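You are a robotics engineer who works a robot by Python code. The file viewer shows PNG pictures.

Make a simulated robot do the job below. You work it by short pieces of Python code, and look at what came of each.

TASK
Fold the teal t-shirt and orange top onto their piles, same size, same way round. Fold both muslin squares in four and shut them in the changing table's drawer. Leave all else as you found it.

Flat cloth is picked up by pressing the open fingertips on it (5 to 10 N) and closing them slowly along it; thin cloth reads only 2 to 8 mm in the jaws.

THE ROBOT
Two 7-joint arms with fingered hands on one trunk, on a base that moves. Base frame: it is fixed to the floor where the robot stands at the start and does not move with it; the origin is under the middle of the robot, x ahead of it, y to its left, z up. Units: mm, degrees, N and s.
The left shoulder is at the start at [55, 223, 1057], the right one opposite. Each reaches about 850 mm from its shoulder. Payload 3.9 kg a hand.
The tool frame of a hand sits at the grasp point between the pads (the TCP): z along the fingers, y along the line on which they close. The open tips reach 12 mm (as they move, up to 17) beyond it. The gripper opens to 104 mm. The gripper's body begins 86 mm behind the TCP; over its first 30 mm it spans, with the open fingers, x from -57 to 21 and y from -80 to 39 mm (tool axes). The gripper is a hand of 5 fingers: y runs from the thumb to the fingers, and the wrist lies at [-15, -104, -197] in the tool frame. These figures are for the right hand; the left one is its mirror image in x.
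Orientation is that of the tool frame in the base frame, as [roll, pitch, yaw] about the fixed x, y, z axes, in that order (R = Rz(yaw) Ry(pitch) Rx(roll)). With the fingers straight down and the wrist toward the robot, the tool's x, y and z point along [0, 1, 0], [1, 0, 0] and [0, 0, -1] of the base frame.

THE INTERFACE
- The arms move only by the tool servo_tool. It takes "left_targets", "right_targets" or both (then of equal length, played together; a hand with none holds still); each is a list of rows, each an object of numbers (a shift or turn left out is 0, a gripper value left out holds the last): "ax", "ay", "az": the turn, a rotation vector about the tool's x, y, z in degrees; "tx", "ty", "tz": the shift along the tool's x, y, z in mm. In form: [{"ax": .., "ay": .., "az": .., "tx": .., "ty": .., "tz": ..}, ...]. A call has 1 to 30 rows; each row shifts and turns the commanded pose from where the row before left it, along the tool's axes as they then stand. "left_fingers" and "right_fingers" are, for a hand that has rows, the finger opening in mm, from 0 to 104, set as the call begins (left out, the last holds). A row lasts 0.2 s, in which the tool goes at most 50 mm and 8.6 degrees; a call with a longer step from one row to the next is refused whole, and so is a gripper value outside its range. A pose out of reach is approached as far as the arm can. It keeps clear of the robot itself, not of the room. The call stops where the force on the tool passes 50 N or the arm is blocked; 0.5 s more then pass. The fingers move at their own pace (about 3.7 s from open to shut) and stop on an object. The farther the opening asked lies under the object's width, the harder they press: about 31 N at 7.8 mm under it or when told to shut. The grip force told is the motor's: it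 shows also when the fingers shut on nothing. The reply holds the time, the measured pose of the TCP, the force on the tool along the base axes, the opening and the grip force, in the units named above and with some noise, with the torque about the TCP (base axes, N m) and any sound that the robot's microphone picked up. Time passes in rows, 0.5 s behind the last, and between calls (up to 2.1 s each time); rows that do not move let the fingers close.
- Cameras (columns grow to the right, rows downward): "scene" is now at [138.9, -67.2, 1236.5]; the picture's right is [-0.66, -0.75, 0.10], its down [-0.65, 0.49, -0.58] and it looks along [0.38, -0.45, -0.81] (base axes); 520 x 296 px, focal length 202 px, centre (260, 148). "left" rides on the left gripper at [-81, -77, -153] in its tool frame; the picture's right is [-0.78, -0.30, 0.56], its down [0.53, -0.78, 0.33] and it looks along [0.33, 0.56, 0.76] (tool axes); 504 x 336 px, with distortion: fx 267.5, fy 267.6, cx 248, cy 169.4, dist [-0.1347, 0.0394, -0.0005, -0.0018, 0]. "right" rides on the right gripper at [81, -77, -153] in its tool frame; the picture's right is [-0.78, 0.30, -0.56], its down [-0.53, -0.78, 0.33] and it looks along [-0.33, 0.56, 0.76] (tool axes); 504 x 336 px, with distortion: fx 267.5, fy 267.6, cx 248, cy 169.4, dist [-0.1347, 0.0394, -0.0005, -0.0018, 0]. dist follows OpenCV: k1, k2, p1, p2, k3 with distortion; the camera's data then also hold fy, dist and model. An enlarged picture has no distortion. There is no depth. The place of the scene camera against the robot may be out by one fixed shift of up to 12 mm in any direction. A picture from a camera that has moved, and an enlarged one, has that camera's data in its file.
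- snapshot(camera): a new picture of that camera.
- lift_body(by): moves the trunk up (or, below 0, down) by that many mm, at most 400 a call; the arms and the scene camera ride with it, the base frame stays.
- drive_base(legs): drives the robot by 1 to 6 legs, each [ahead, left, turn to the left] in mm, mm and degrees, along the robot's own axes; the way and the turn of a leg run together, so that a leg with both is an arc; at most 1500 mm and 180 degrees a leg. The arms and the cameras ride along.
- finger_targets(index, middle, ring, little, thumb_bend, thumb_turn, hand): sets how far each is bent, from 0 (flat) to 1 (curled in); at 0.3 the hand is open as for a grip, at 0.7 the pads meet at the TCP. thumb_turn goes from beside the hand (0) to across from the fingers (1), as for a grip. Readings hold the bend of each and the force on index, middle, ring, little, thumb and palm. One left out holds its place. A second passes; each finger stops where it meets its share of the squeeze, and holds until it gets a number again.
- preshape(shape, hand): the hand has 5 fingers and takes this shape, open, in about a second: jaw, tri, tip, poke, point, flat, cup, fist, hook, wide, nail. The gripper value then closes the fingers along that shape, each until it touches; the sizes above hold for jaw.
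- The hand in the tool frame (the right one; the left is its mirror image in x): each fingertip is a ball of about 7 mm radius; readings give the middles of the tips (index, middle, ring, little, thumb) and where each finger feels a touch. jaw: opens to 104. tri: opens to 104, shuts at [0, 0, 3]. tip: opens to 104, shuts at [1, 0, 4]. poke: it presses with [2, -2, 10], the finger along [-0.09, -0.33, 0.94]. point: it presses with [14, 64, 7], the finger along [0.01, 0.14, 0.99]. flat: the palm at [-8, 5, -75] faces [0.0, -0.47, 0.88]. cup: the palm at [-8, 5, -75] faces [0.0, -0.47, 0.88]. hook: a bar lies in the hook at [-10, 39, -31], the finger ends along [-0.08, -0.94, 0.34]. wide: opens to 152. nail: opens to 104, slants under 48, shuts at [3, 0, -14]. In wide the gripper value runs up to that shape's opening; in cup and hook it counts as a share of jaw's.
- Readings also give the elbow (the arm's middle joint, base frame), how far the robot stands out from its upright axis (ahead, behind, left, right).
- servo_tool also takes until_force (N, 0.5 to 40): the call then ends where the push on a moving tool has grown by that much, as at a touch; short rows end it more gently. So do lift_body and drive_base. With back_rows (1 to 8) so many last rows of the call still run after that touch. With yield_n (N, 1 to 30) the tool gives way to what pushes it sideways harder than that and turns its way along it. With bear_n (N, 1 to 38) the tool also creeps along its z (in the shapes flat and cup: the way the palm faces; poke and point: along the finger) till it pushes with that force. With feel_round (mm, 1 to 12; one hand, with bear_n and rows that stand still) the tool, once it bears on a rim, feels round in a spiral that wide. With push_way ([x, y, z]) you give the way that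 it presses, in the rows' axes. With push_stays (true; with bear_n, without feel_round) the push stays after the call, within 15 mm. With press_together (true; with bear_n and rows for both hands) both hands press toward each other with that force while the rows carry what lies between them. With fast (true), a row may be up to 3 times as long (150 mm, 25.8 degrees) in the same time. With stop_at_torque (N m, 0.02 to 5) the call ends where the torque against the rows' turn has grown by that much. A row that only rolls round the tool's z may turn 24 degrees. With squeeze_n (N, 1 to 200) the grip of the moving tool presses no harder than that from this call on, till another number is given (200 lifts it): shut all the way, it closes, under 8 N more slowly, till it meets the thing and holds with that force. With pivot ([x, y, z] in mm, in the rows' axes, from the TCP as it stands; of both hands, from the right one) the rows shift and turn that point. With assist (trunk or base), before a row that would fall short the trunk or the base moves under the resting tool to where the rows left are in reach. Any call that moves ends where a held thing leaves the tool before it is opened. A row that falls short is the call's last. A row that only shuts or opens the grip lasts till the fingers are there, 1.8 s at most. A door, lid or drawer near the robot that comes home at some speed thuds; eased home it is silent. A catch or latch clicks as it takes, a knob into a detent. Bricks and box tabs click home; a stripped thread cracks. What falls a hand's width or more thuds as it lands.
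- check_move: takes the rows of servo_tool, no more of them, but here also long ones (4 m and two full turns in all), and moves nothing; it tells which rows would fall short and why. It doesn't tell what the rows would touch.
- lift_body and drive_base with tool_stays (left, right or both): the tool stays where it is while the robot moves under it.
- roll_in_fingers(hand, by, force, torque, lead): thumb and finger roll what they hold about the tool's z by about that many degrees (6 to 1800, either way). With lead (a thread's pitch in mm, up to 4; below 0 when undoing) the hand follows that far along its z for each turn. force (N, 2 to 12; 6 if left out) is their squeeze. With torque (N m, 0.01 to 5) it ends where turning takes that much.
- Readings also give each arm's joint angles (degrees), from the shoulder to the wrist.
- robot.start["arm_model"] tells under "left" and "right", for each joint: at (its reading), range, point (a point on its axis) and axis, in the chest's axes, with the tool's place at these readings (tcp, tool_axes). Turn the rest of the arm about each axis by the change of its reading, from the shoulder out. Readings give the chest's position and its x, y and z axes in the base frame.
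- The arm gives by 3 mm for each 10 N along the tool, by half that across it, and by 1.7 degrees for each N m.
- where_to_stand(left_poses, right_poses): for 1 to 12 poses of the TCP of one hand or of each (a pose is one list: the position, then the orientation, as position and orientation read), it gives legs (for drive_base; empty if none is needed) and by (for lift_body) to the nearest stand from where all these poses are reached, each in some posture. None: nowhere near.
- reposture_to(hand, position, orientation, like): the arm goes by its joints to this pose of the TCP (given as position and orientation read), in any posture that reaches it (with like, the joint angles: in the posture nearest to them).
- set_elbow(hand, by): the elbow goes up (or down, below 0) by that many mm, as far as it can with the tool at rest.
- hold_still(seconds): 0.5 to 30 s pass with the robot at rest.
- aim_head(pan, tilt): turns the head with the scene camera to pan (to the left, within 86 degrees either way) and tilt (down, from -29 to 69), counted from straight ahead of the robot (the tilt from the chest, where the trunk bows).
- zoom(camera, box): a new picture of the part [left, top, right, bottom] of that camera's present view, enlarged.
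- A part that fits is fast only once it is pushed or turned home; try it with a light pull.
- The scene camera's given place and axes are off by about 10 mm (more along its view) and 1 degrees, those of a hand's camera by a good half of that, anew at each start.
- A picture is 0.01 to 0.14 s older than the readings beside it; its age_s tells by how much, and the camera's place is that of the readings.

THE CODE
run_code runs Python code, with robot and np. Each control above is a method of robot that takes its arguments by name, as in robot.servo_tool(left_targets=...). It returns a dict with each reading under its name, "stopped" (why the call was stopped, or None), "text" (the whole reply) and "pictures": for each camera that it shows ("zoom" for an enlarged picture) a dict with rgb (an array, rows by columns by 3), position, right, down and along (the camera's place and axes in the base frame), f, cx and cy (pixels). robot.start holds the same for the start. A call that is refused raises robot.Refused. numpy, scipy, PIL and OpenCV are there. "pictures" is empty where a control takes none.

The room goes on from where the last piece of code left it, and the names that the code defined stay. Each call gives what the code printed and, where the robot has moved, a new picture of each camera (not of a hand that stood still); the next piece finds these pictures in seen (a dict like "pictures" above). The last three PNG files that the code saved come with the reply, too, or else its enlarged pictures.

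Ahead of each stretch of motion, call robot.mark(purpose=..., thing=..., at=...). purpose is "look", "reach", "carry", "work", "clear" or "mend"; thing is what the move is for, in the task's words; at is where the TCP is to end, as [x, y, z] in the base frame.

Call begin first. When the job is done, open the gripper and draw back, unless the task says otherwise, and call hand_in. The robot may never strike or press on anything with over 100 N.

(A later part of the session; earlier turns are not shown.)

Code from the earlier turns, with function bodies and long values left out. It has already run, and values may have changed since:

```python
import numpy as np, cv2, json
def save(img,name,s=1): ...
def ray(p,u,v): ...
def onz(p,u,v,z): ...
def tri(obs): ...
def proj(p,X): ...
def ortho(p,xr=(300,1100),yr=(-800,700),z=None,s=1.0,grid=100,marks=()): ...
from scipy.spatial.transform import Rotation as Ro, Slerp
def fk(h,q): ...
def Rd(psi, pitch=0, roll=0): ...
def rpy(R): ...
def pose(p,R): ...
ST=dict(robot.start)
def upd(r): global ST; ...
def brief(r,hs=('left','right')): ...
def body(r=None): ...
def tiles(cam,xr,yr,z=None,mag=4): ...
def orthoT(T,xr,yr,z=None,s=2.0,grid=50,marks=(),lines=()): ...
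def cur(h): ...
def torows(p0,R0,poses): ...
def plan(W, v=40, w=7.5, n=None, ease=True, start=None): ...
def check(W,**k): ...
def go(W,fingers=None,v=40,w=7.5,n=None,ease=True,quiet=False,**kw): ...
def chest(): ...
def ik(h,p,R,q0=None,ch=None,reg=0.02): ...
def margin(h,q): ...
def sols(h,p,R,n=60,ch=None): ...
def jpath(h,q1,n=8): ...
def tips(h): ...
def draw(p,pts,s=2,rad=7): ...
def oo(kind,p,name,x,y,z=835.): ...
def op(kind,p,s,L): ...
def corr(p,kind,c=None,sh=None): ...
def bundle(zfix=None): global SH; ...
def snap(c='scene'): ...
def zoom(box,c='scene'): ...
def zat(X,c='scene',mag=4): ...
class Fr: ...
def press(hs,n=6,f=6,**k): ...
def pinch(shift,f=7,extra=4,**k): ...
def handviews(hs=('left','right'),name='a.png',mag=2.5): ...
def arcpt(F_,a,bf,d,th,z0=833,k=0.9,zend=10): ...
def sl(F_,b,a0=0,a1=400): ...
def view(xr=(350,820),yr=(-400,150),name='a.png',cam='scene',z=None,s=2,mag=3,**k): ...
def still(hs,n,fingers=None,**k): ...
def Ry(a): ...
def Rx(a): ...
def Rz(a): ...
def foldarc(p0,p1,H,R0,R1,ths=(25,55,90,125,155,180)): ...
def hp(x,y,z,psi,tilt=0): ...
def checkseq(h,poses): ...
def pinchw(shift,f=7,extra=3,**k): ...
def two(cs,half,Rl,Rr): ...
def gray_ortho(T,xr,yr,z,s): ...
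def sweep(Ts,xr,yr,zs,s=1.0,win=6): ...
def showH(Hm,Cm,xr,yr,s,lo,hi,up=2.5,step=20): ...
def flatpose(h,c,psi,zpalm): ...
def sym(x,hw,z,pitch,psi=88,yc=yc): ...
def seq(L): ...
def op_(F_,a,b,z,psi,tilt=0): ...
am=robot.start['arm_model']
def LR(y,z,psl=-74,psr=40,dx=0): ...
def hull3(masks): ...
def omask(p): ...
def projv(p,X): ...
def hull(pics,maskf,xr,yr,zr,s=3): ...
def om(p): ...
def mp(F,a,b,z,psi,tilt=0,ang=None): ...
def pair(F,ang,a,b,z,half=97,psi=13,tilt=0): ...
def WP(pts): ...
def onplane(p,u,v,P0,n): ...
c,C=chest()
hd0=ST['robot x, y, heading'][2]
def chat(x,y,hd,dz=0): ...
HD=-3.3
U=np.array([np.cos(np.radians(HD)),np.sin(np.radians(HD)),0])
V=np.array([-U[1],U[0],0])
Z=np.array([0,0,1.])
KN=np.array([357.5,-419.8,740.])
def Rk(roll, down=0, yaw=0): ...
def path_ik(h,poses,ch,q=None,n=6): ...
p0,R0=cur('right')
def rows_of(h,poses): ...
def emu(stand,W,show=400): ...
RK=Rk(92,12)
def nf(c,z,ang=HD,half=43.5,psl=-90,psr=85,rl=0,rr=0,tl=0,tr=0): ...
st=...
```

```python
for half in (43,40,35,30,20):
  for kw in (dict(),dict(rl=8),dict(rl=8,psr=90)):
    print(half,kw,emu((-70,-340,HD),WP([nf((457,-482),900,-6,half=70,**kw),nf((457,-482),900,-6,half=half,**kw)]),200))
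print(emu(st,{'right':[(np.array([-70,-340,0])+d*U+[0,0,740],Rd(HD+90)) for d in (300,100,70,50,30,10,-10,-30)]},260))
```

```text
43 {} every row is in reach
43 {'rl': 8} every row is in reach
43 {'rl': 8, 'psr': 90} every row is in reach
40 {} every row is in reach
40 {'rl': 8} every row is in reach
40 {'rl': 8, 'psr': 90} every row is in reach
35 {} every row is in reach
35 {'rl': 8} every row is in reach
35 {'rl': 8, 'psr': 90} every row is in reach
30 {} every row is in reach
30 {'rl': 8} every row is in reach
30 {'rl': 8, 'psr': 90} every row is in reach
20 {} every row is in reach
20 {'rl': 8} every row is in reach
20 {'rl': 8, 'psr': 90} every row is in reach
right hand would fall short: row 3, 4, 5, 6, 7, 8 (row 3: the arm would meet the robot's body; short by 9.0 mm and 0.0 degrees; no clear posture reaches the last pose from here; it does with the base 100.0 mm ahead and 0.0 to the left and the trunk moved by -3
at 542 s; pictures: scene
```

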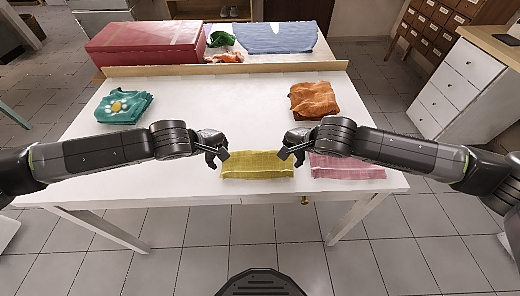

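```python
robot.mark(purpose='reach',thing="changing table's drawer",at=[362,-420,738])
r=robot.drive_base(legs=[[-37,-116,2]]); upd(r); body(r); print(cur('right')[0],cur('left')[0])
RK=Rk(92,12)
p0,R0=cur('right'); sl_=Slerp([0,1],Ro.from_matrix([R0,RK]))
W={'right':[(np.array([325,-475,895]),sl_(.22).as_matrix()),(np.array([280,-452,845]),sl_(.55).as_matrix()),(np.array([275,-425,775]),sl_(.88).as_matrix()),(KN-55*U+[0,0,3],RK)]}
r=check(W,v=30); print(r['text'][:400])
q=None
for p,R in W['right']:
    q,e,el=ik('right',p,R,q0=q); print(np.round(q),round(e,1),np.round(el))
```

```text
{'trunk travel left (down, up)': [-335.0, 56.0], 'robot x, y, heading': [-54.9, -343.5, -3.4], 'stands out': [520.0, 340.0, 510.0, 500.0], 'chest position': [-79.3, -338.0, 1221.0], 'chest axes': [[0.9981, -0.0606, -0.014], [0.0606, 0.9982, -0.0003], [0.014, -0.0005, 0.9999]], 'head pan, tilt': [-0.1, 50.0]}
[ 392.  -469.4  904.9] [ 401.8 -245.5  904.6]
17 rows: every row is in reach
right fingertips at the last pose, as now bent (base frame): [[307.0, -391.0, 735.0], [310.0, -390.0, 752.0], [310.0, -389.0, 769.0], [301.0, -387.0, 785.0], [304.0, -443.0, 743.0]]
every row is in reach
right fingertips at the last pose, as now bent (base frame): [[307.0, -391.0, 735.0], [310.0, -390.0, 752.0], [310.0, -389.0, 769.0], [301.0, -387.0, 785.0], [304.0, -443.0, 743.0]]
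[ 57.  49. -88. 132.  12. -71.  53.] 0.0 [ 126. -805. 1095.]
[  47.   45. -106.  131.  -31.  -71.   44.] 0.0 [ 105. -789. 1046.]
[  43.   37. -120.  109.  -62.  -66.   41.] 0.0 [ 112. -755. 1014.]
[  44.   32. -123.   96.  -70.  -62.   45.] 0.0 [ 126. -732. 1007.]
at 544 s; pictures: scene, right, left
```

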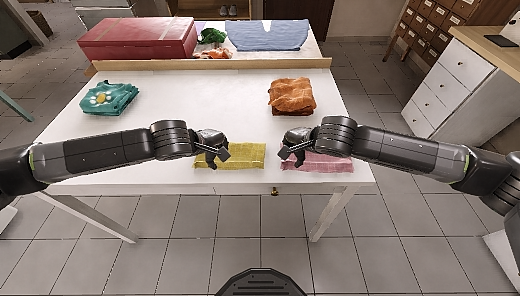

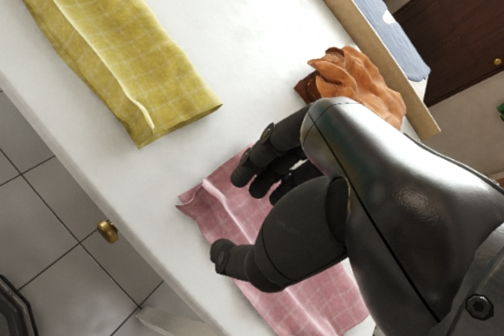

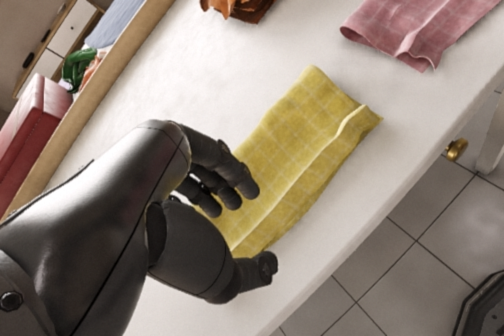

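```python
view((360,560),(-560,-300),name='a.png',cam='left',z=828,s=3.5,mag=3)
r=go(W,{'right':48},v=30)
pR=zat(KN,'right',2.5); save(pR['rgb'],'b.png',2)
pK=zat(KN,'left',4); save(pK['rgb'],'c.png',2)
```

```text
t=548.3 stop=None
 r p=[302.9, -416.1, 742.3] o=[-171.0, 77.8, -174.1] F=[0.9, -1.1, -0.7] open=47.4 gf=0.0 q=[43, 32, -121, 96, -71, -61, 44] el=[120.0, -736.0, 1003.0]
 right joints allow a turn about the tool's z of: [140.0, -170.0]
at 548 s; pictures: scene, right, a.png, b.png, c.png
```

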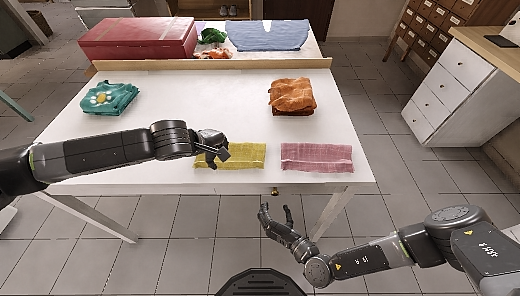

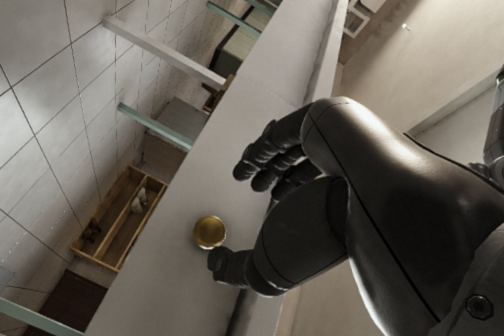

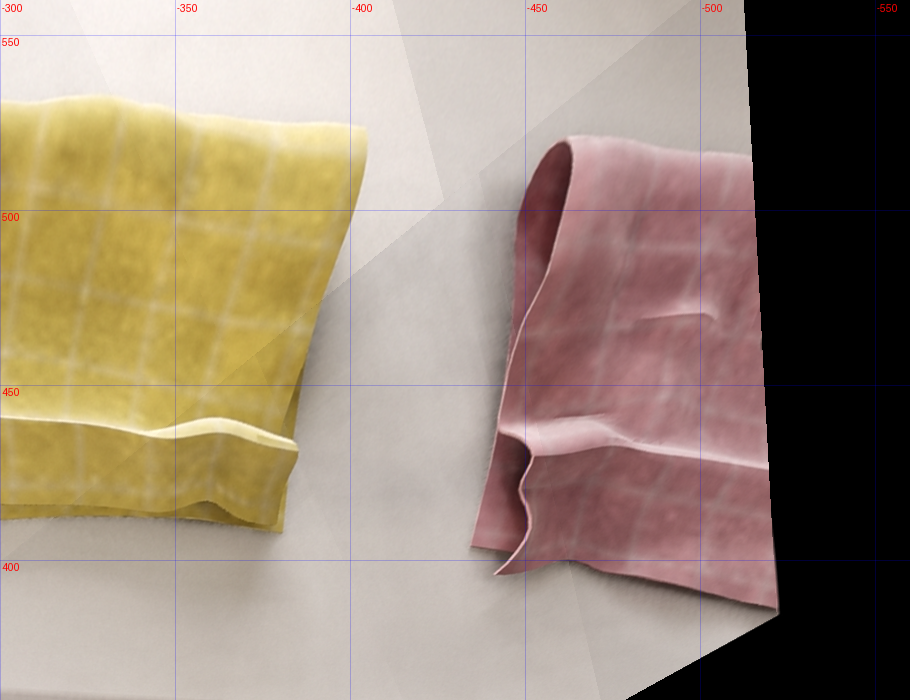

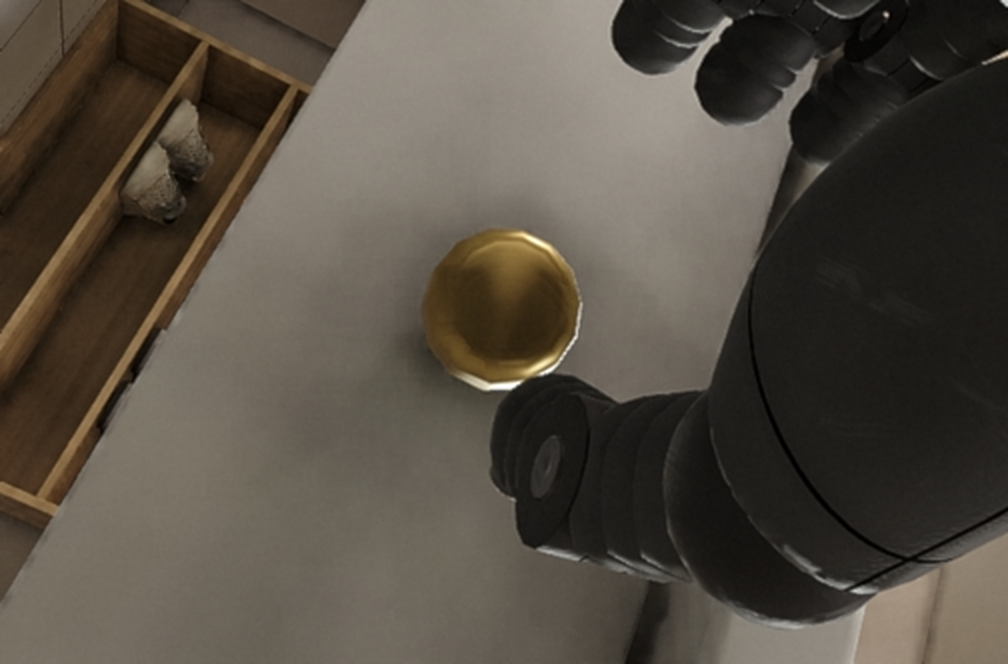

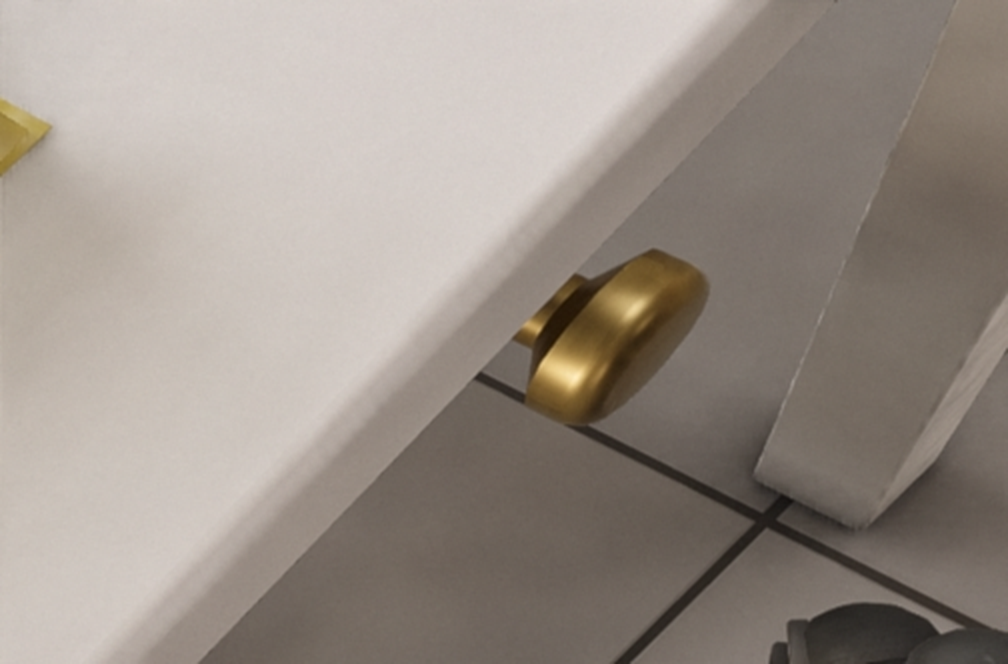

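```python
pS=zat(KN,'scene',6)
print(tri([(pR,251,155),(pK,309,169)]))
pR0=snap('right'); pRz=zoom([150,0,400,167],'right'); save(pRz['rgb'],'a.png',2)
for xf in (355,): print('overhang',[np.round(onplane(pR,u,v,[xf,-419,740],U)) for u,v in [(428,325),(372,328),(432,300)]])
for xf in (380,386,392): print('front',xf,[np.round(onplane(pR,u,v,[xf,-419,740],U)) for u,v in [(313,328),(385,105),(0,303),(182,0)]])
print('stem shadow'); 
pS2=zat([380,-419,740],'scene',3); save(pS2['rgb'],'b.png',2)
```

```text
(array([ 357.5, -420.4,  737.5]), [0.2, 0.2])
overhang [array([ 353., -447.,  817.]), array([ 353., -456.,  798.]), array([ 354., -439.,  817.])]
front 380 [array([ 378., -460.,  787.]), array([ 383., -366.,  787.]), array([ 376., -490.,  688.]), array([ 383., -367.,  687.])]
front 386 [array([ 384., -460.,  789.]), array([ 389., -363.,  789.]), array([ 382., -490.,  688.]), array([ 389., -364.,  687.])]
front 392 [array([ 390., -459.,  791.]), array([ 395., -360.,  791.]), array([ 388., -490.,  687.]), array([ 395., -361.,  686.])]
stem shadow
at 548 s; pictures: a.png, b.png
```

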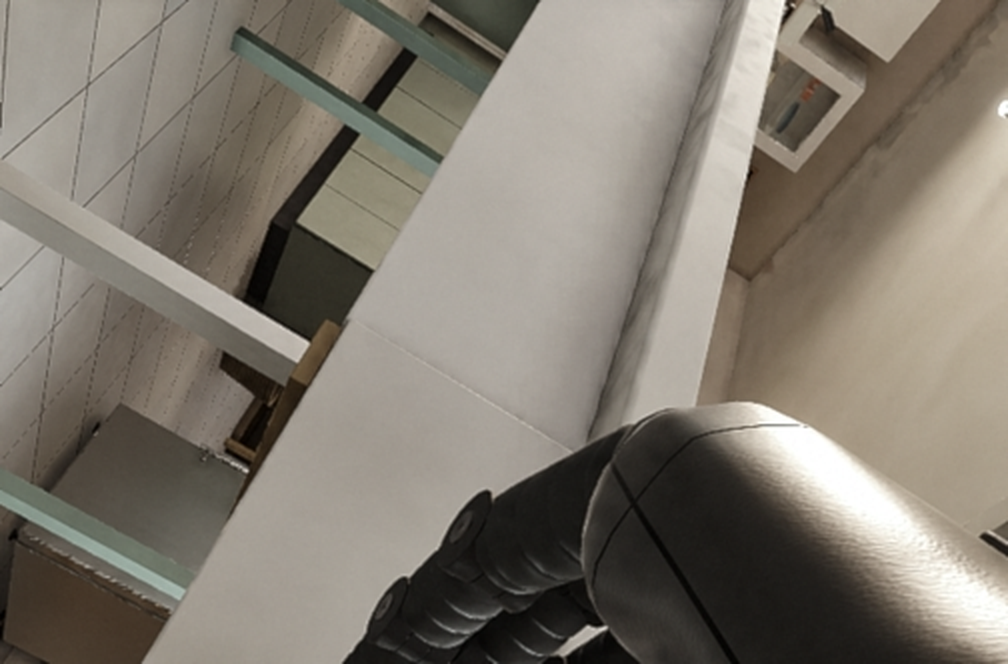

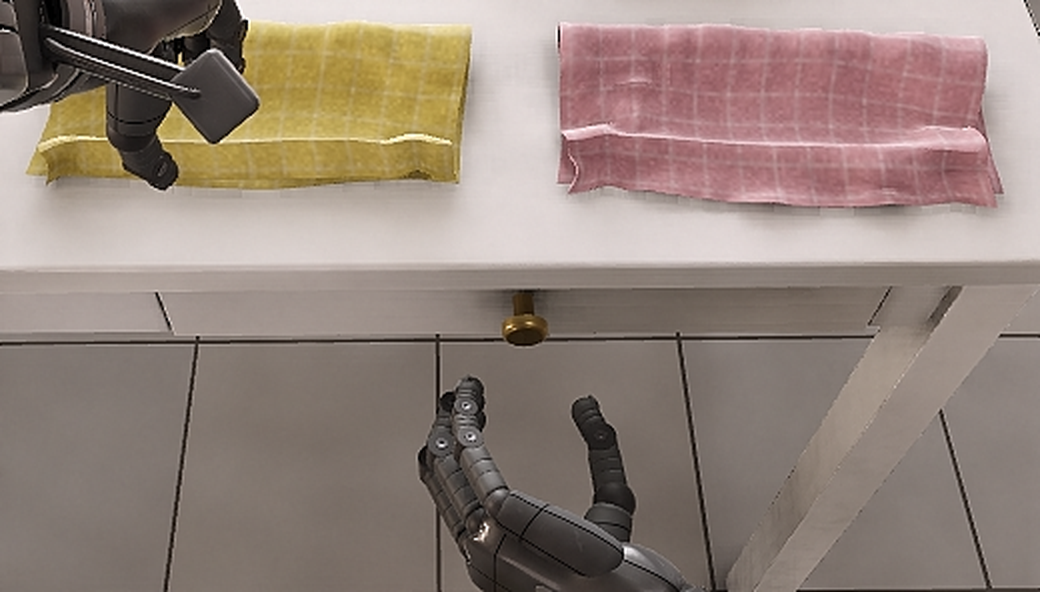

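```python
KN=np.array([357.5,-420.4,738.])
W={'right':[(KN-22*U+[0,0,-1.5],RK),(KN+8*U+[0,0,-2],RK)]}
r=go(W,v=9,until_force=6)
r=still(['right'],10,{'right':0}); brief(r); print(r['right_finger forces'],r['right_fingertips'])
pS2=zat([360,-419,740],'scene',5); save(pS2['rgb'],'b.png',2)
```

```text
t=551.2 stop=None
 r p=[365.1, -420.3, 736.2] o=[-171.0, 77.8, -174.0] F=[0.1, -0.9, -0.9] open=47.4 gf=0.0 q=[47, 30, -119, 88, -71, -54, 51] el=[141.0, -724.0, 1012.0]
 right_touch: [None, [-14.4, 30.0, 12.2], None, None, None]
 right joints allow a turn about the tool's z of: [130.0, -230.0]
t=555.2 stop=None
 l p=[401.9, -245.5, 904.5] o=[179.9, -0.3, 67.0] F=[-0.2, -0.5, 0.4] open=37.3 gf=0.2 q=[69, 47, -87, 117, 39, -64, 60] el=[209.0, 93.0, 1134.0]
 r p=[366.3, -423.1, 734.1] o=[-168.6, 78.3, -171.2] F=[2.1, -4.0, -1.1] open=8.7 gf=30.3 q=[47, 30, -119, 87, -72, -54, 52] el=[141.0, -725.0, 1012.0]
 left_mean force: [-0.3, -0.5, 0.28]
 right_mean force: [0.95, -2.65, -0.95]
 right_touch: [[4.6, 13.0, -4.3], [-12.2, 8.0, 8.0], [-31.7, 3.1, 6.4], None, [-1.4, -10.9, -4.7]]
 right joints allow a turn about the tool's z of: [130.0, -230.0]
[26.8, 37.1, 1.2, 0.0, 30.1, 0.0] [[5.8, 11.5, 4.1], [-11.9, 9.3, 2.8], [-26.7, 5.0, 0.2], [-41.8, 6.2, -12.0], [-0.3, -13.2, 1.7]]
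at 555 s; pictures: scene, right, b.png
```

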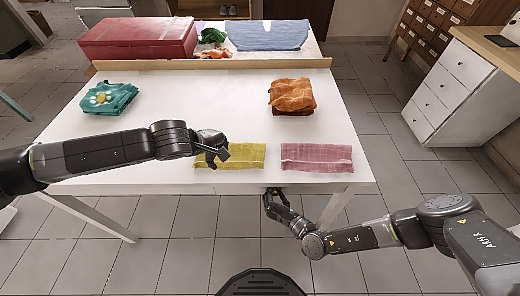

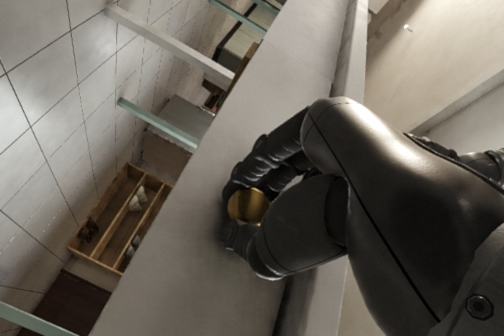

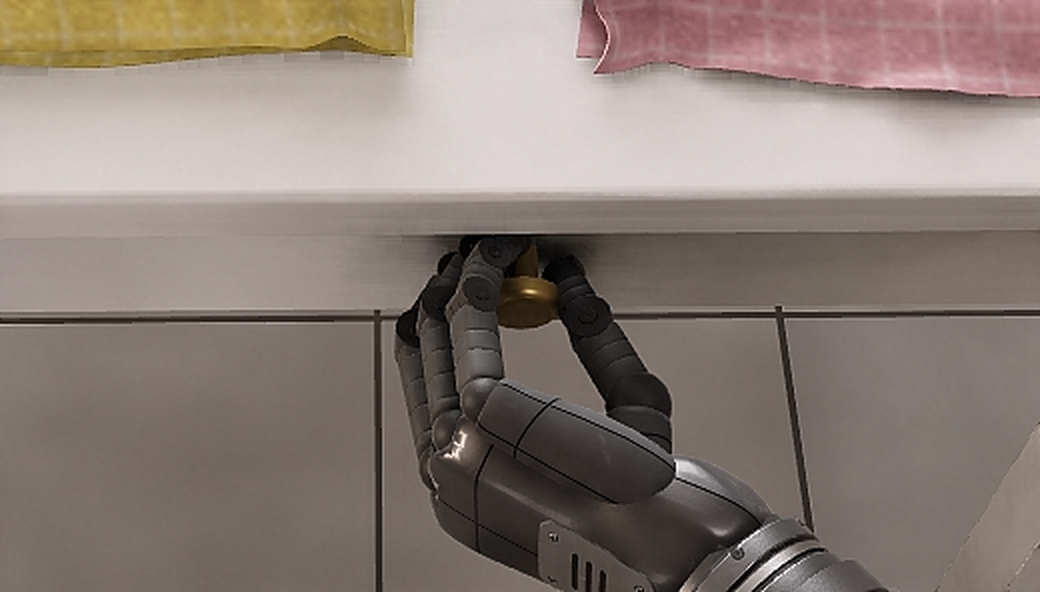

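```python
robot.mark(purpose='work',thing="changing table's drawer",at=[112,-408,735])
def pullrows(steps,h='right'):
    _,R=cur(h); t=R.T@(-U)
    return [dict(tx=float(t[0]*s),ty=float(t[1]*s),tz=float(t[2]*s)) for s in steps]
r=robot.servo_tool(right_targets=pullrows([3,5,8,12,15,17,17,17,17,17,15,10,6]),yield_n=5); upd(r); brief(r,('right',)); print(r['right_finger forces']); print([l for l in r['text'].split('\n') if 'sound' in l or 'stop' in l])
```

```text
t=558.3 stop=None
 r p=[211.7, -415.6, 734.7] o=[-165.7, 79.8, -166.2] F=[7.9, -7.4, -0.8] open=7.2 gf=30.7 q=[33, 35, -122, 99, -81, -67, 39] el=[74.0, -745.0, 980.0]
 right_touch: [[9.9, 9.5, -1.9], [-11.2, 8.6, 6.5], None, None, [0.1, -10.0, -5.2]]
 right joints allow a turn about the tool's z of: [130.0, -140.0]
[16.0, 22.1, 0.0, 0.1, 27.3, 0.1]
[]
at 558 s; pictures: scene, right
```

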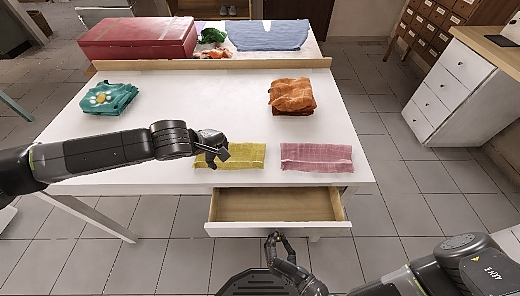

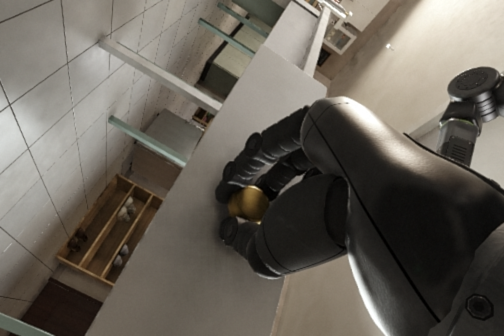

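```python
_,R=cur('right'); dW=np.array([-np.cos(np.radians(1.8)),np.sin(np.radians(1.8)),0]); t=R.T@dW
rows=[dict(tx=float(t[0]*s),ty=float(t[1]*s),tz=float(t[2]*s)) for s in [5]*24]
print(robot.check_move(right_targets=rows)['text'][:100])
r=robot.servo_tool(right_targets=rows,yield_n=5,until_force=14); upd(r); brief(r,('right',)); print(r['right_finger forces']); print([l for l in r['text'].split('\n') if 'sound' in l or 'stop' in l])
```

```text
every row is in reach
right fingertips at the last pose, as now bent (base frame): [[88.0, -401.0, 7
t=563.5 stop=None
 r p=[91.2, -410.9, 735.0] o=[-161.9, 81.0, -159.6] F=[8.8, -0.5, -2.7] open=6.4 gf=30.9 q=[20, 35, -126, 99, -92, -75, 32] el=[17.0, -744.0, 956.0]
 right_touch: [[9.9, 11.4, -2.3], [-11.0, 10.8, 6.2], None, None, [0.6, -6.9, -3.9]]
 right joints allow a turn about the tool's z of: [110.0, -30.0]
[17.5, 25.5, 0.0, 0.1, 25.1, 0.0]
[]
at 564 s; pictures: scene, right
```

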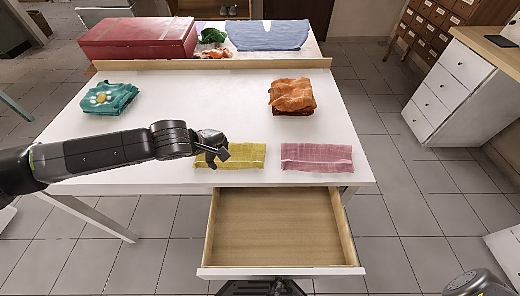

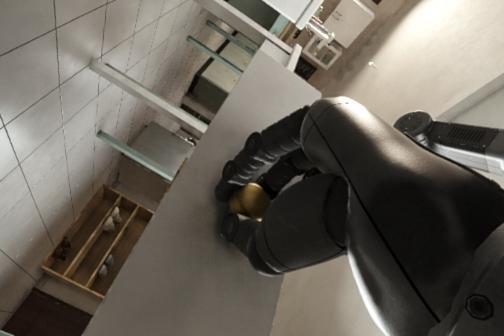

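```python
robot.mark(purpose='clear',thing="changing table's drawer",at=[66,-412,760])
r=still(['right'],8,{'right':46})
p0,R0=cur('right')
PL,PR=nf((457,-482),905,-6,half=50,rl=8,psr=86)
sl_=Slerp([0,1],Ro.from_matrix([R0,PR[1]]))
W1={'right':[(p0-22*U+[0,0,3],R0),(p0+[-26,-12,50],sl_(.12).as_matrix()),(p0+[-5,-35,115],sl_(.4).as_matrix()),(np.array([200,-480,905]),sl_(.8).as_matrix())]}
r=check(W1,v=25); print(r['text'][:300])
q=None
for p,R in W1['right']+[(np.array([380,-490,925]),PR[1]),PR]:
    q,e,el=ik('right',p,R,q0=q); print(np.round(q),round(e,1),np.round(el))
```

```text
14 rows: right hand would fall short: row 5, 6, 7, 8, 9, 10, 11, 12, 13, 14 (row 5: the arm would meet the robot's body; short by 12.0 mm and 3.0 degrees; another posture of the arm reaches the last pose; with assist the robot looks for a place from which the rows are in reach)
right fingertips at the last pose, as now bent (base frame): [[197.0, -451.0, 901.0], [214.0, -454.0, 906.0], [229.0, -455.0, 914.0], [240.0, -456.0, 930.0], [194.0, -514.0, 902.0]]
right hand would fall short: row 5, 6, 7, 8, 9, 10, 11, 12, 13, 14 (row 5: the arm would meet the robot's body; short by 12.0 mm and 3.0 degrees; another posture of the arm reaches the last pose; with assist the robot looks for a place from which the rows are in reach)
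right fingertips at the last p
[  18.   35. -127.   99.  -94.  -77.   31.] 0.0 [   4. -740.  953.]
[  22.   43. -128.  117.  -87.  -72.   26.] 0.0 [   8. -778.  984.]
[  35.   56. -129.  144.  -59.  -63.   22.] 1.2 [  27. -830. 1053.]
[ 109.   54. -147.  143.   17.  -26.   36.] 0.0 [ 126. -830. 1270.]
[  85.   47. -100.   98.  110.  -47.  -44.] 0.0 [ 166. -801. 1194.]
[ 80.  27. -92.  57. 120. -59. -66.] 0.0 [ 231. -710. 1163.]
at 567 s; pictures: scene, right
```

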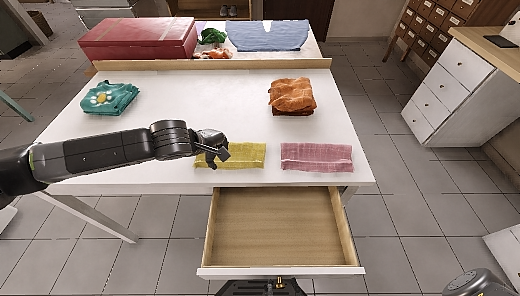

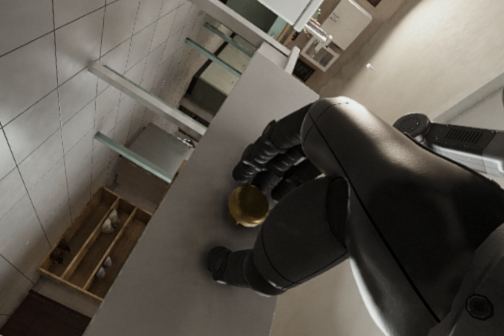

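```python
p0,R0=cur('right')
W1={'right':[(p0-22*U+[0,0,2],R0),(np.array([62,-460,765]),Rk(92,14)),(np.array([72,-525,820]),Rk(92,24)),(np.array([170,-545,838]),Rk(91,30)),(np.array([285,-530,855]),Rk(90,45)),(np.array([385,-505,895]),Rk(90,66,-3)),(PR[0]+[0,0,10],PR[1])]}
r=check(W1,v=32); print(r['text'][:300])
q=None
for p,R in W1['right']:
    q,e,el=ik('right',p,R,q0=q); print(np.round(q),round(e,1),np.round(el))
pl,Rl=cur('left'); sl2=Slerp([0,1],Ro.from_matrix([Rl,PL[1]]))
W1['left']=[(pl+(np.array([395,-455,915])-pl)*t,sl2(min(1,t*1.05)).as_matrix()) for t in (0.02,0.1,0.25,0.4,0.55,0.75,1)]
q=None
for p,R in W1['left']:
    q,e,el=ik('left',p,R,q0=q); print(np.round(p),np.round(q),round(e,1),np.round(el))
```

```text
24 rows: every row is in reach
right fingertips at the last pose, as now bent (base frame): [[504.0, -462.0, 909.0], [521.0, -465.0, 909.0], [538.0, -467.0, 913.0], [553.0, -469.0, 925.0], [499.0, -524.0, 910.0]]
every row is in reach
right fingertips at the last pose, as now bent (base frame): [[504.0, -462.0, 909.0], [521.0, -465.0, 909.0], [538.0, -467.0, 913.0], [553.0, -469.0, 925.0], [499.0, -524.0, 910.0]]
[  18.   35. -127.   98.  -94.  -77.   31.] 0.0 [   4. -740.  953.]
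[  19.   44. -128.  109.  -92.  -79.   32.] 0.0 [  -5. -782.  984.]
[  29.   65. -133.  128.  -93.  -66.   38.] 0.0 [ -15. -856. 1083.]
[  45.   75. -125.  133.  -77.  -44.   45.] 0.0 [ -11. -876. 1141.]
[  82.   65. -133.  129.  -31.  -27.   40.] 0.0 [  76. -859. 1185.]
[ 111.   39. -147.  111.   19.   -3.   40.] 0.1 [ 183. -772. 1298.]
[ 103.   16. -147.   58.    2.   47.   87.] 0.0 [ 254. -658. 1271.]
[ 400. -249.  906.] [ 70.  46. -87. 116.  40. -63.  59.] 0.0 [ 210.   91. 1133.]
[ 400. -266.  906.] [ 70.  44. -88. 115.  41. -60.  53.] 0.0 [ 217.   84. 1135.]
[ 399. -298.  908.] [ 72.  41. -90. 112.  46. -55.  43.] 0.0 [ 231.   67. 1138.]
[ 398. -329.  909.] [ 75.  37. -92. 108.  53. -50.  30.] 0.0 [ 245.   47. 1143.]
[ 397. -361.  911.] [ 76.  32. -93. 103.  61. -47.  16.] 0.0 [ 259.   24. 1148.]
[ 396. -403.  913.] [ 77.  25. -92.  95.  74. -45.  -7.] 0.0 [ 274.  -13. 1147.]
[ 395. -455.  915.] [ 76.  15. -89.  84.  86. -49. -30.] 0.0 [ 285.  -68. 1138.]
at 567 s; pictures: scene
```

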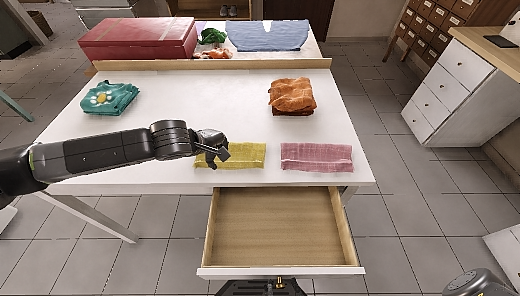

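```python
HB=np.array([[81,-77,-153,32],[0,-30,3,8],[6,30,4,8],[-43,32,-12,8],[10,-50,-70,22],[-15,-60,-120,40],[-15,-104,-197,48],[-45,30,-65,14],[10,30,-65,14]],float)
def lowest(h,p,R):
    B=HB.copy(); 
    if h=='left': B[:,0]*=-1
    P=p+B[:,:3]@R.T; return P,B[:,3]
W1['right']=[(p0-22*U+[0,0,2],R0),(np.array([62,-460,765]),Rk(90,14)),(np.array([68,-520,835]),Rk(80,22)),(np.array([170,-540,872]),Rk(66,30)),(np.array([285,-528,890]),Rk(55,48)),(np.array([385,-505,908]),Rd(48,14)),(np.array([460,-492,914]),Rd(68,4)),(PR[0]+[0,0,10],PR[1])]
q=None
for p,R in W1['right']:
    q,e,el=ik('right',p,R,q0=q); P,rad=lowest('right',p,R)
    over=P[:,0]+rad>100
    print(np.round(q),round(e,1),np.round(el),'low over drawer',np.round((P[:,2]-rad)[over].min()) if over.any() else None,'cam',np.round(P[0]))
r=check({'right':W1['right']},v=32); print(r['text'][:100])
```

```text
[  18.   35. -127.   98.  -94.  -77.   31.] 0.0 [   4. -740.  953.] low over drawer None cam [ -92. -497.  683.]
[  19.   44. -128.  108.  -94.  -79.   34.] 0.0 [  -5. -781.  983.] low over drawer None cam [-110. -527.  723.]
[  26.   62. -134.  125. -100.  -75.   48.] 0.0 [ -15. -848. 1067.] low over drawer None cam [-112. -571.  806.]
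[  41.   73. -126.  133.  -89.  -61.   69.] 0.0 [ -10. -872. 1128.] low over drawer 852.0 cam [ -17. -567.  857.]
[  63.   69. -117.  135.  -44.  -44.   70.] 0.0 [  40. -867. 1152.] low over drawer 868.0 cam [ 100. -534.  930.]
[ 106.   48. -140.  112.   -5.   -7.   97.] 0.0 [ 153. -810. 1267.] low over drawer 890.0 cam [ 250. -534. 1038.]
[ 107.   29. -142.   82.   -8.   26.   99.] 0.0 [ 220. -725. 1288.] low over drawer 901.0 cam [ 352. -543. 1061.]
[ 100.   19. -139.   58.   -9.   47.   93.] 0.0 [ 250. -672. 1259.] low over drawer 903.0 cam [ 414. -549. 1068.]
27 rows: every row is in reach
right fingertips at the last pose, as now bent (base frame): [[504.0, -462.0, 909.0], [521.0, -465.0, 909.0], [538.0, -467.0, 912.0], [553.0, -469.0, 924.0], [498.0, -524.0, 909.0]]
every row is in reach
right fingertips at the last pose, as now bent (base frame): [[504.0, -462.0,
at 567 s; pictures: scene
```

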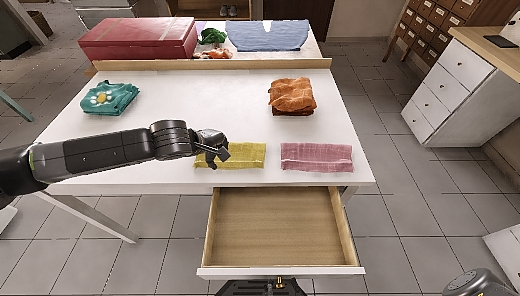

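```python
robot.mark(purpose='reach',thing='pink muslin square',at=[500,-486,835])
W={'right':[(p0-22*U+[0,0,2],R0),(np.array([62,-460,765]),Rk(90,14)),(np.array([68,-520,832]),Rk(80,22)),(np.array([170,-540,862]),Rk(62,30)),(np.array([290,-532,875]),Rk(45,46)),(np.array([400,-520,895]),Rd(36,14))]}
r=check(W,v=32); print(r['text'][:100])
if 'every row' in r['text']:
    r=go(W,{'right':36},v=32)
    r=robot.aim_head(pan=-8,tilt=62); upd(r)
    pS=zat([240,-420,740],'scene',2); save(pS['rgb'],'a.png',2)
```

```text
21 rows: every row is in reach
right fingertips at the last pose, as now bent (base frame): [[418.0, -502.0, 897.0], [428.0, -515.0, 897.0], [438.0, -529.0, 900.0], [445.0, -543.0, 912.0], [372.0, -541.0, 883.0]]
every row is in reach
right fingertips at the last pose, as now bent (base frame): [[418.0, -502.0, 
t=572.1 stop=None
 r p=[397.8, -524.2, 893.3] o=[166.2, -0.9, 125.6] F=[-0.2, -1.3, -0.3] open=34.2 gf=0.0 q=[84, 57, -113, 113, 30, -22, 56] el=[119.0, -840.0, 1192.0]
 right joints allow a turn about the tool's z of: [140.0, -30.0]
at 573 s; pictures: scene, right, a.png
```

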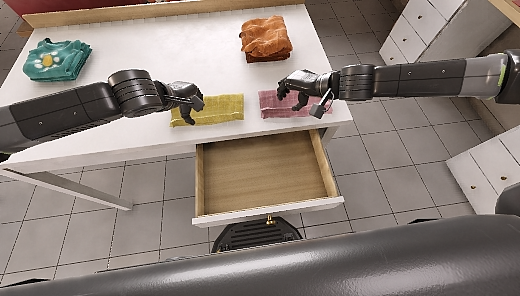

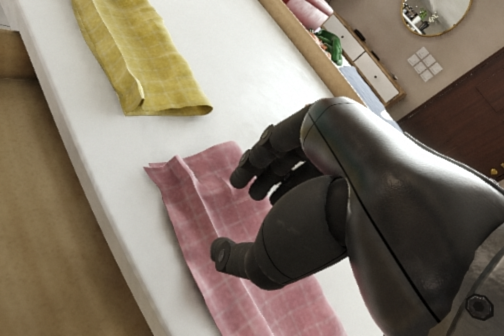

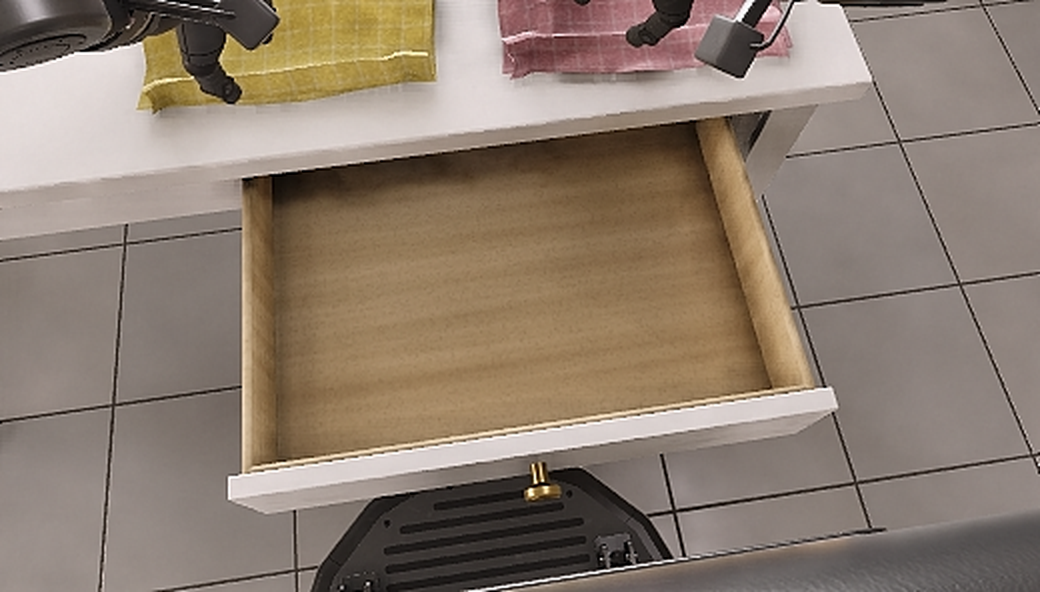

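```python
def o2(u,v,z): return np.round(onz(pS,u/2,v/2,z),1)
print('front top',[o2(u,v,789) for u,v in [(228,478),(833,388),(228,499),(836,408)]])
for zt in (770,780):
    print('wall top',zt,[o2(u,v,zt) for u,v in [(247,183),(249,470),(724,119),(812,385),(260,467),(800,386)]])
for zf in (690,700,710):
    print('floor',zf,[o2(u,v,zf) for u,v in [(274,180),(279,462),(697,125),(772,388)]])
print('table edge',[o2(u,v,822) for u,v in [(0,194),(500,133),(870,84)]])
print(pS['position'])
pR=snap('right'); pL=snap('left')
save(pL['rgb'],'b.png',2)
view((360,560),(-560,-300),name='c.png',cam='right',z=828,s=3.5,mag=3)
```

```text
front top [array([ 133. , -186.6,  789. ]), array([ 107.4, -625.4,  789. ]), array([ 119. , -185.9,  789. ]), array([  93.3, -622.1,  789. ])]
wall top 770 [array([ 376.9, -209.1,  770. ]), array([ 139.1, -196.2,  770. ]), array([ 354.8, -629.8,  770. ]), array([ 115.5, -619.1,  770. ]), array([ 139.6, -204.2,  770. ]), array([ 116.6, -610. ,  770. ])]
wall top 780 [array([ 371.1, -211.6,  780. ]), array([ 137.2, -199. ,  780. ]), array([ 349.4, -625.5,  780. ]), array([ 113.9, -615. ,  780. ]), array([ 137.7, -206.9,  780. ]), array([ 115., -606.,  780.])]
floor 690 [array([ 421.5, -214.9,  690. ]), array([ 156.1, -199.1,  690. ]), array([ 397.4, -635.7,  690. ]), array([ 132.5, -618. ,  690. ])]
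floor 700 [array([ 415.7, -217. ,  700. ]), array([ 154.2, -201.4,  700. ]), array([ 391.9, -631.8,  700. ]), array([ 130.8, -614.3,  700. ])]
floor 710 [array([ 409.9, -219.2,  710. ]), array([ 152.2, -203.8,  710. ]), array([ 386.5, -627.9,  710. ]), array([ 129.2, -610.7,  710. ])]
table edge [array([376.4, -31.5, 822. ]), array([ 350.7, -426.2,  822. ]), array([ 334.2, -736.7,  822. ])]
[  19.40654651 -364.494542   1383.61392849]
at 573 s; pictures: b.png, c.png
```

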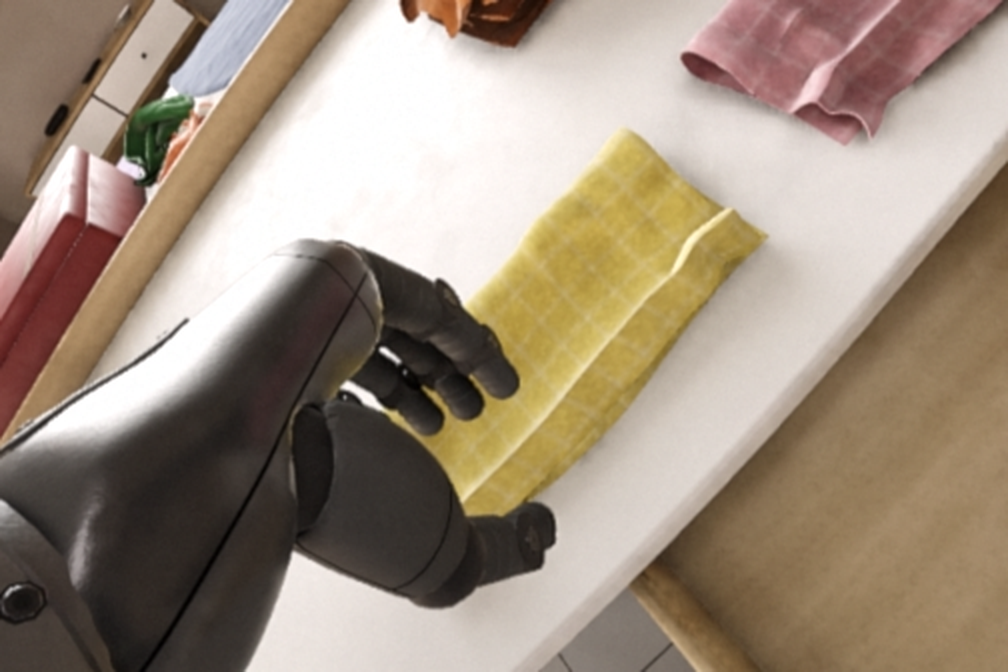

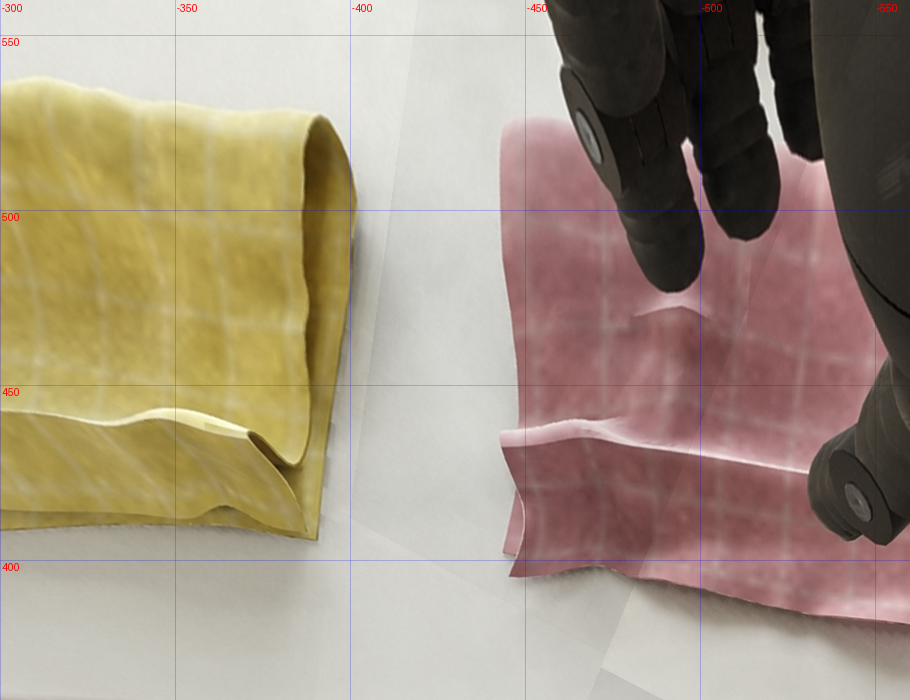

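```python
DF=Fr((127,-407),HD)
CP=(457,-483); kw=dict(rl=8,psr=86)
PL,PR=nf(CP,885,-4,half=45,**kw)
pl,Rl=cur('left'); sl2=Slerp([0,1],Ro.from_matrix([Rl,PL[1]]))
W={'left':[(np.array([395,-320,910]),sl2(.35).as_matrix()),(np.array([392,-410,910]),sl2(.8).as_matrix()),(np.array([400,-465,900]),PL[1]),PL],
   'right':[(np.array([465,-510,905]),Rd(52,4)),(np.array([502,-495,905]),Rd(72,0)),(np.array([508,-488,897]),PR[1]),PR]}
r=check(W,v=28); print(r['text'][:100])
for h in W:
    q=None
    for p,R in W[h]:
        q,e,el=ik(h,p,R,q0=q); print(h,np.round(q),round(e,1),np.round(el))
```

```text
13 rows: every row is in reach
left fingertips at the last pose, as now bent (base frame): [[405.0, -505.0, 880.0], [422.0, -506.0, 883.0], [437.0, -508.0, 889.0], [451.0, -510.0, 903.0], [414.0, -452.0, 882.0]]
right fingertips at the last pose, as now bent (base frame): [[499.0, -460.0, 881.0], [516.0, -463.0, 882.0], [533.0, -464.0, 886.0], [548.0, -464.0, 898.0], [498.0, -511.0, 883.0]]
every row is in reach
left fingertips at the last pose, as now bent (base frame): [[405.0, -505.0, 8
left [ 73.  38. -91. 111.  48. -54.  38.] 0.0 [ 242.   53. 1139.]
left [ 75.  24. -90.  96.  71. -47.  -4.] 0.0 [ 275.  -18. 1136.]
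left [ 73.  13. -88.  82.  82. -49. -28.] 0.0 [ 284.  -79. 1124.]
left [ 72.  10. -88.  75.  84. -48. -32.] 0.0 [ 284. -100. 1116.]
right [ 77.  45. -93.  89.  92. -38. -17.] 0.0 [ 171. -793. 1163.]
right [ 75.  32. -84.  65. 108. -57. -52.] 0.0 [ 216. -733. 1146.]
right [ 74.  26. -82.  55. 111. -64. -67.] 0.0 [ 230. -704. 1139.]
right [ 73.  26. -82.  56. 111. -63. -67.] 0.0 [ 227. -707. 1133.]
at 573 s; pictures: scene
```

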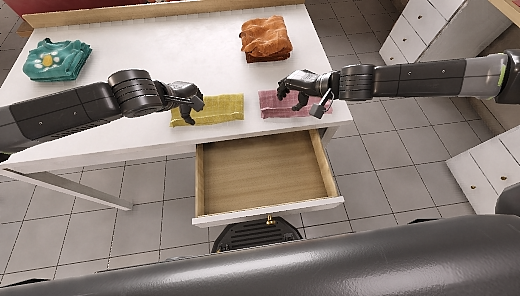

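```python
r=go(W,{'left':36,'right':36},v=28)
handviews(['left','right'],'b.png',1.2)
pS=zat([450,-483,930],'scene',4); save(pS['rgb'],'a.png',2)
```

```text
t=578.5 stop=None
 l p=[412.1, -479.2, 885.4] o=[180.0, -8.0, -3.8] F=[-0.2, -0.4, 0.4] open=35.8 gf=0.1 q=[76, 10, -94, 77, 88, -44, -31] el=[290.0, -98.0, 1139.0]
 r p=[501.9, -485.5, 885.8] o=[179.9, 0.2, 171.7] F=[-0.3, -1.2, 0.3] open=34.2 gf=0.1 q=[66, 25, -65, 58, 96, -70, -63] el=[217.0, -702.0, 1099.0]
 left joints allow a turn about the tool's z of: [70.0, -150.0]
 right joints allow a turn about the tool's z of: [90.0, -30.0]
at 578 s; pictures: scene, right, left, b.png, a.png
```

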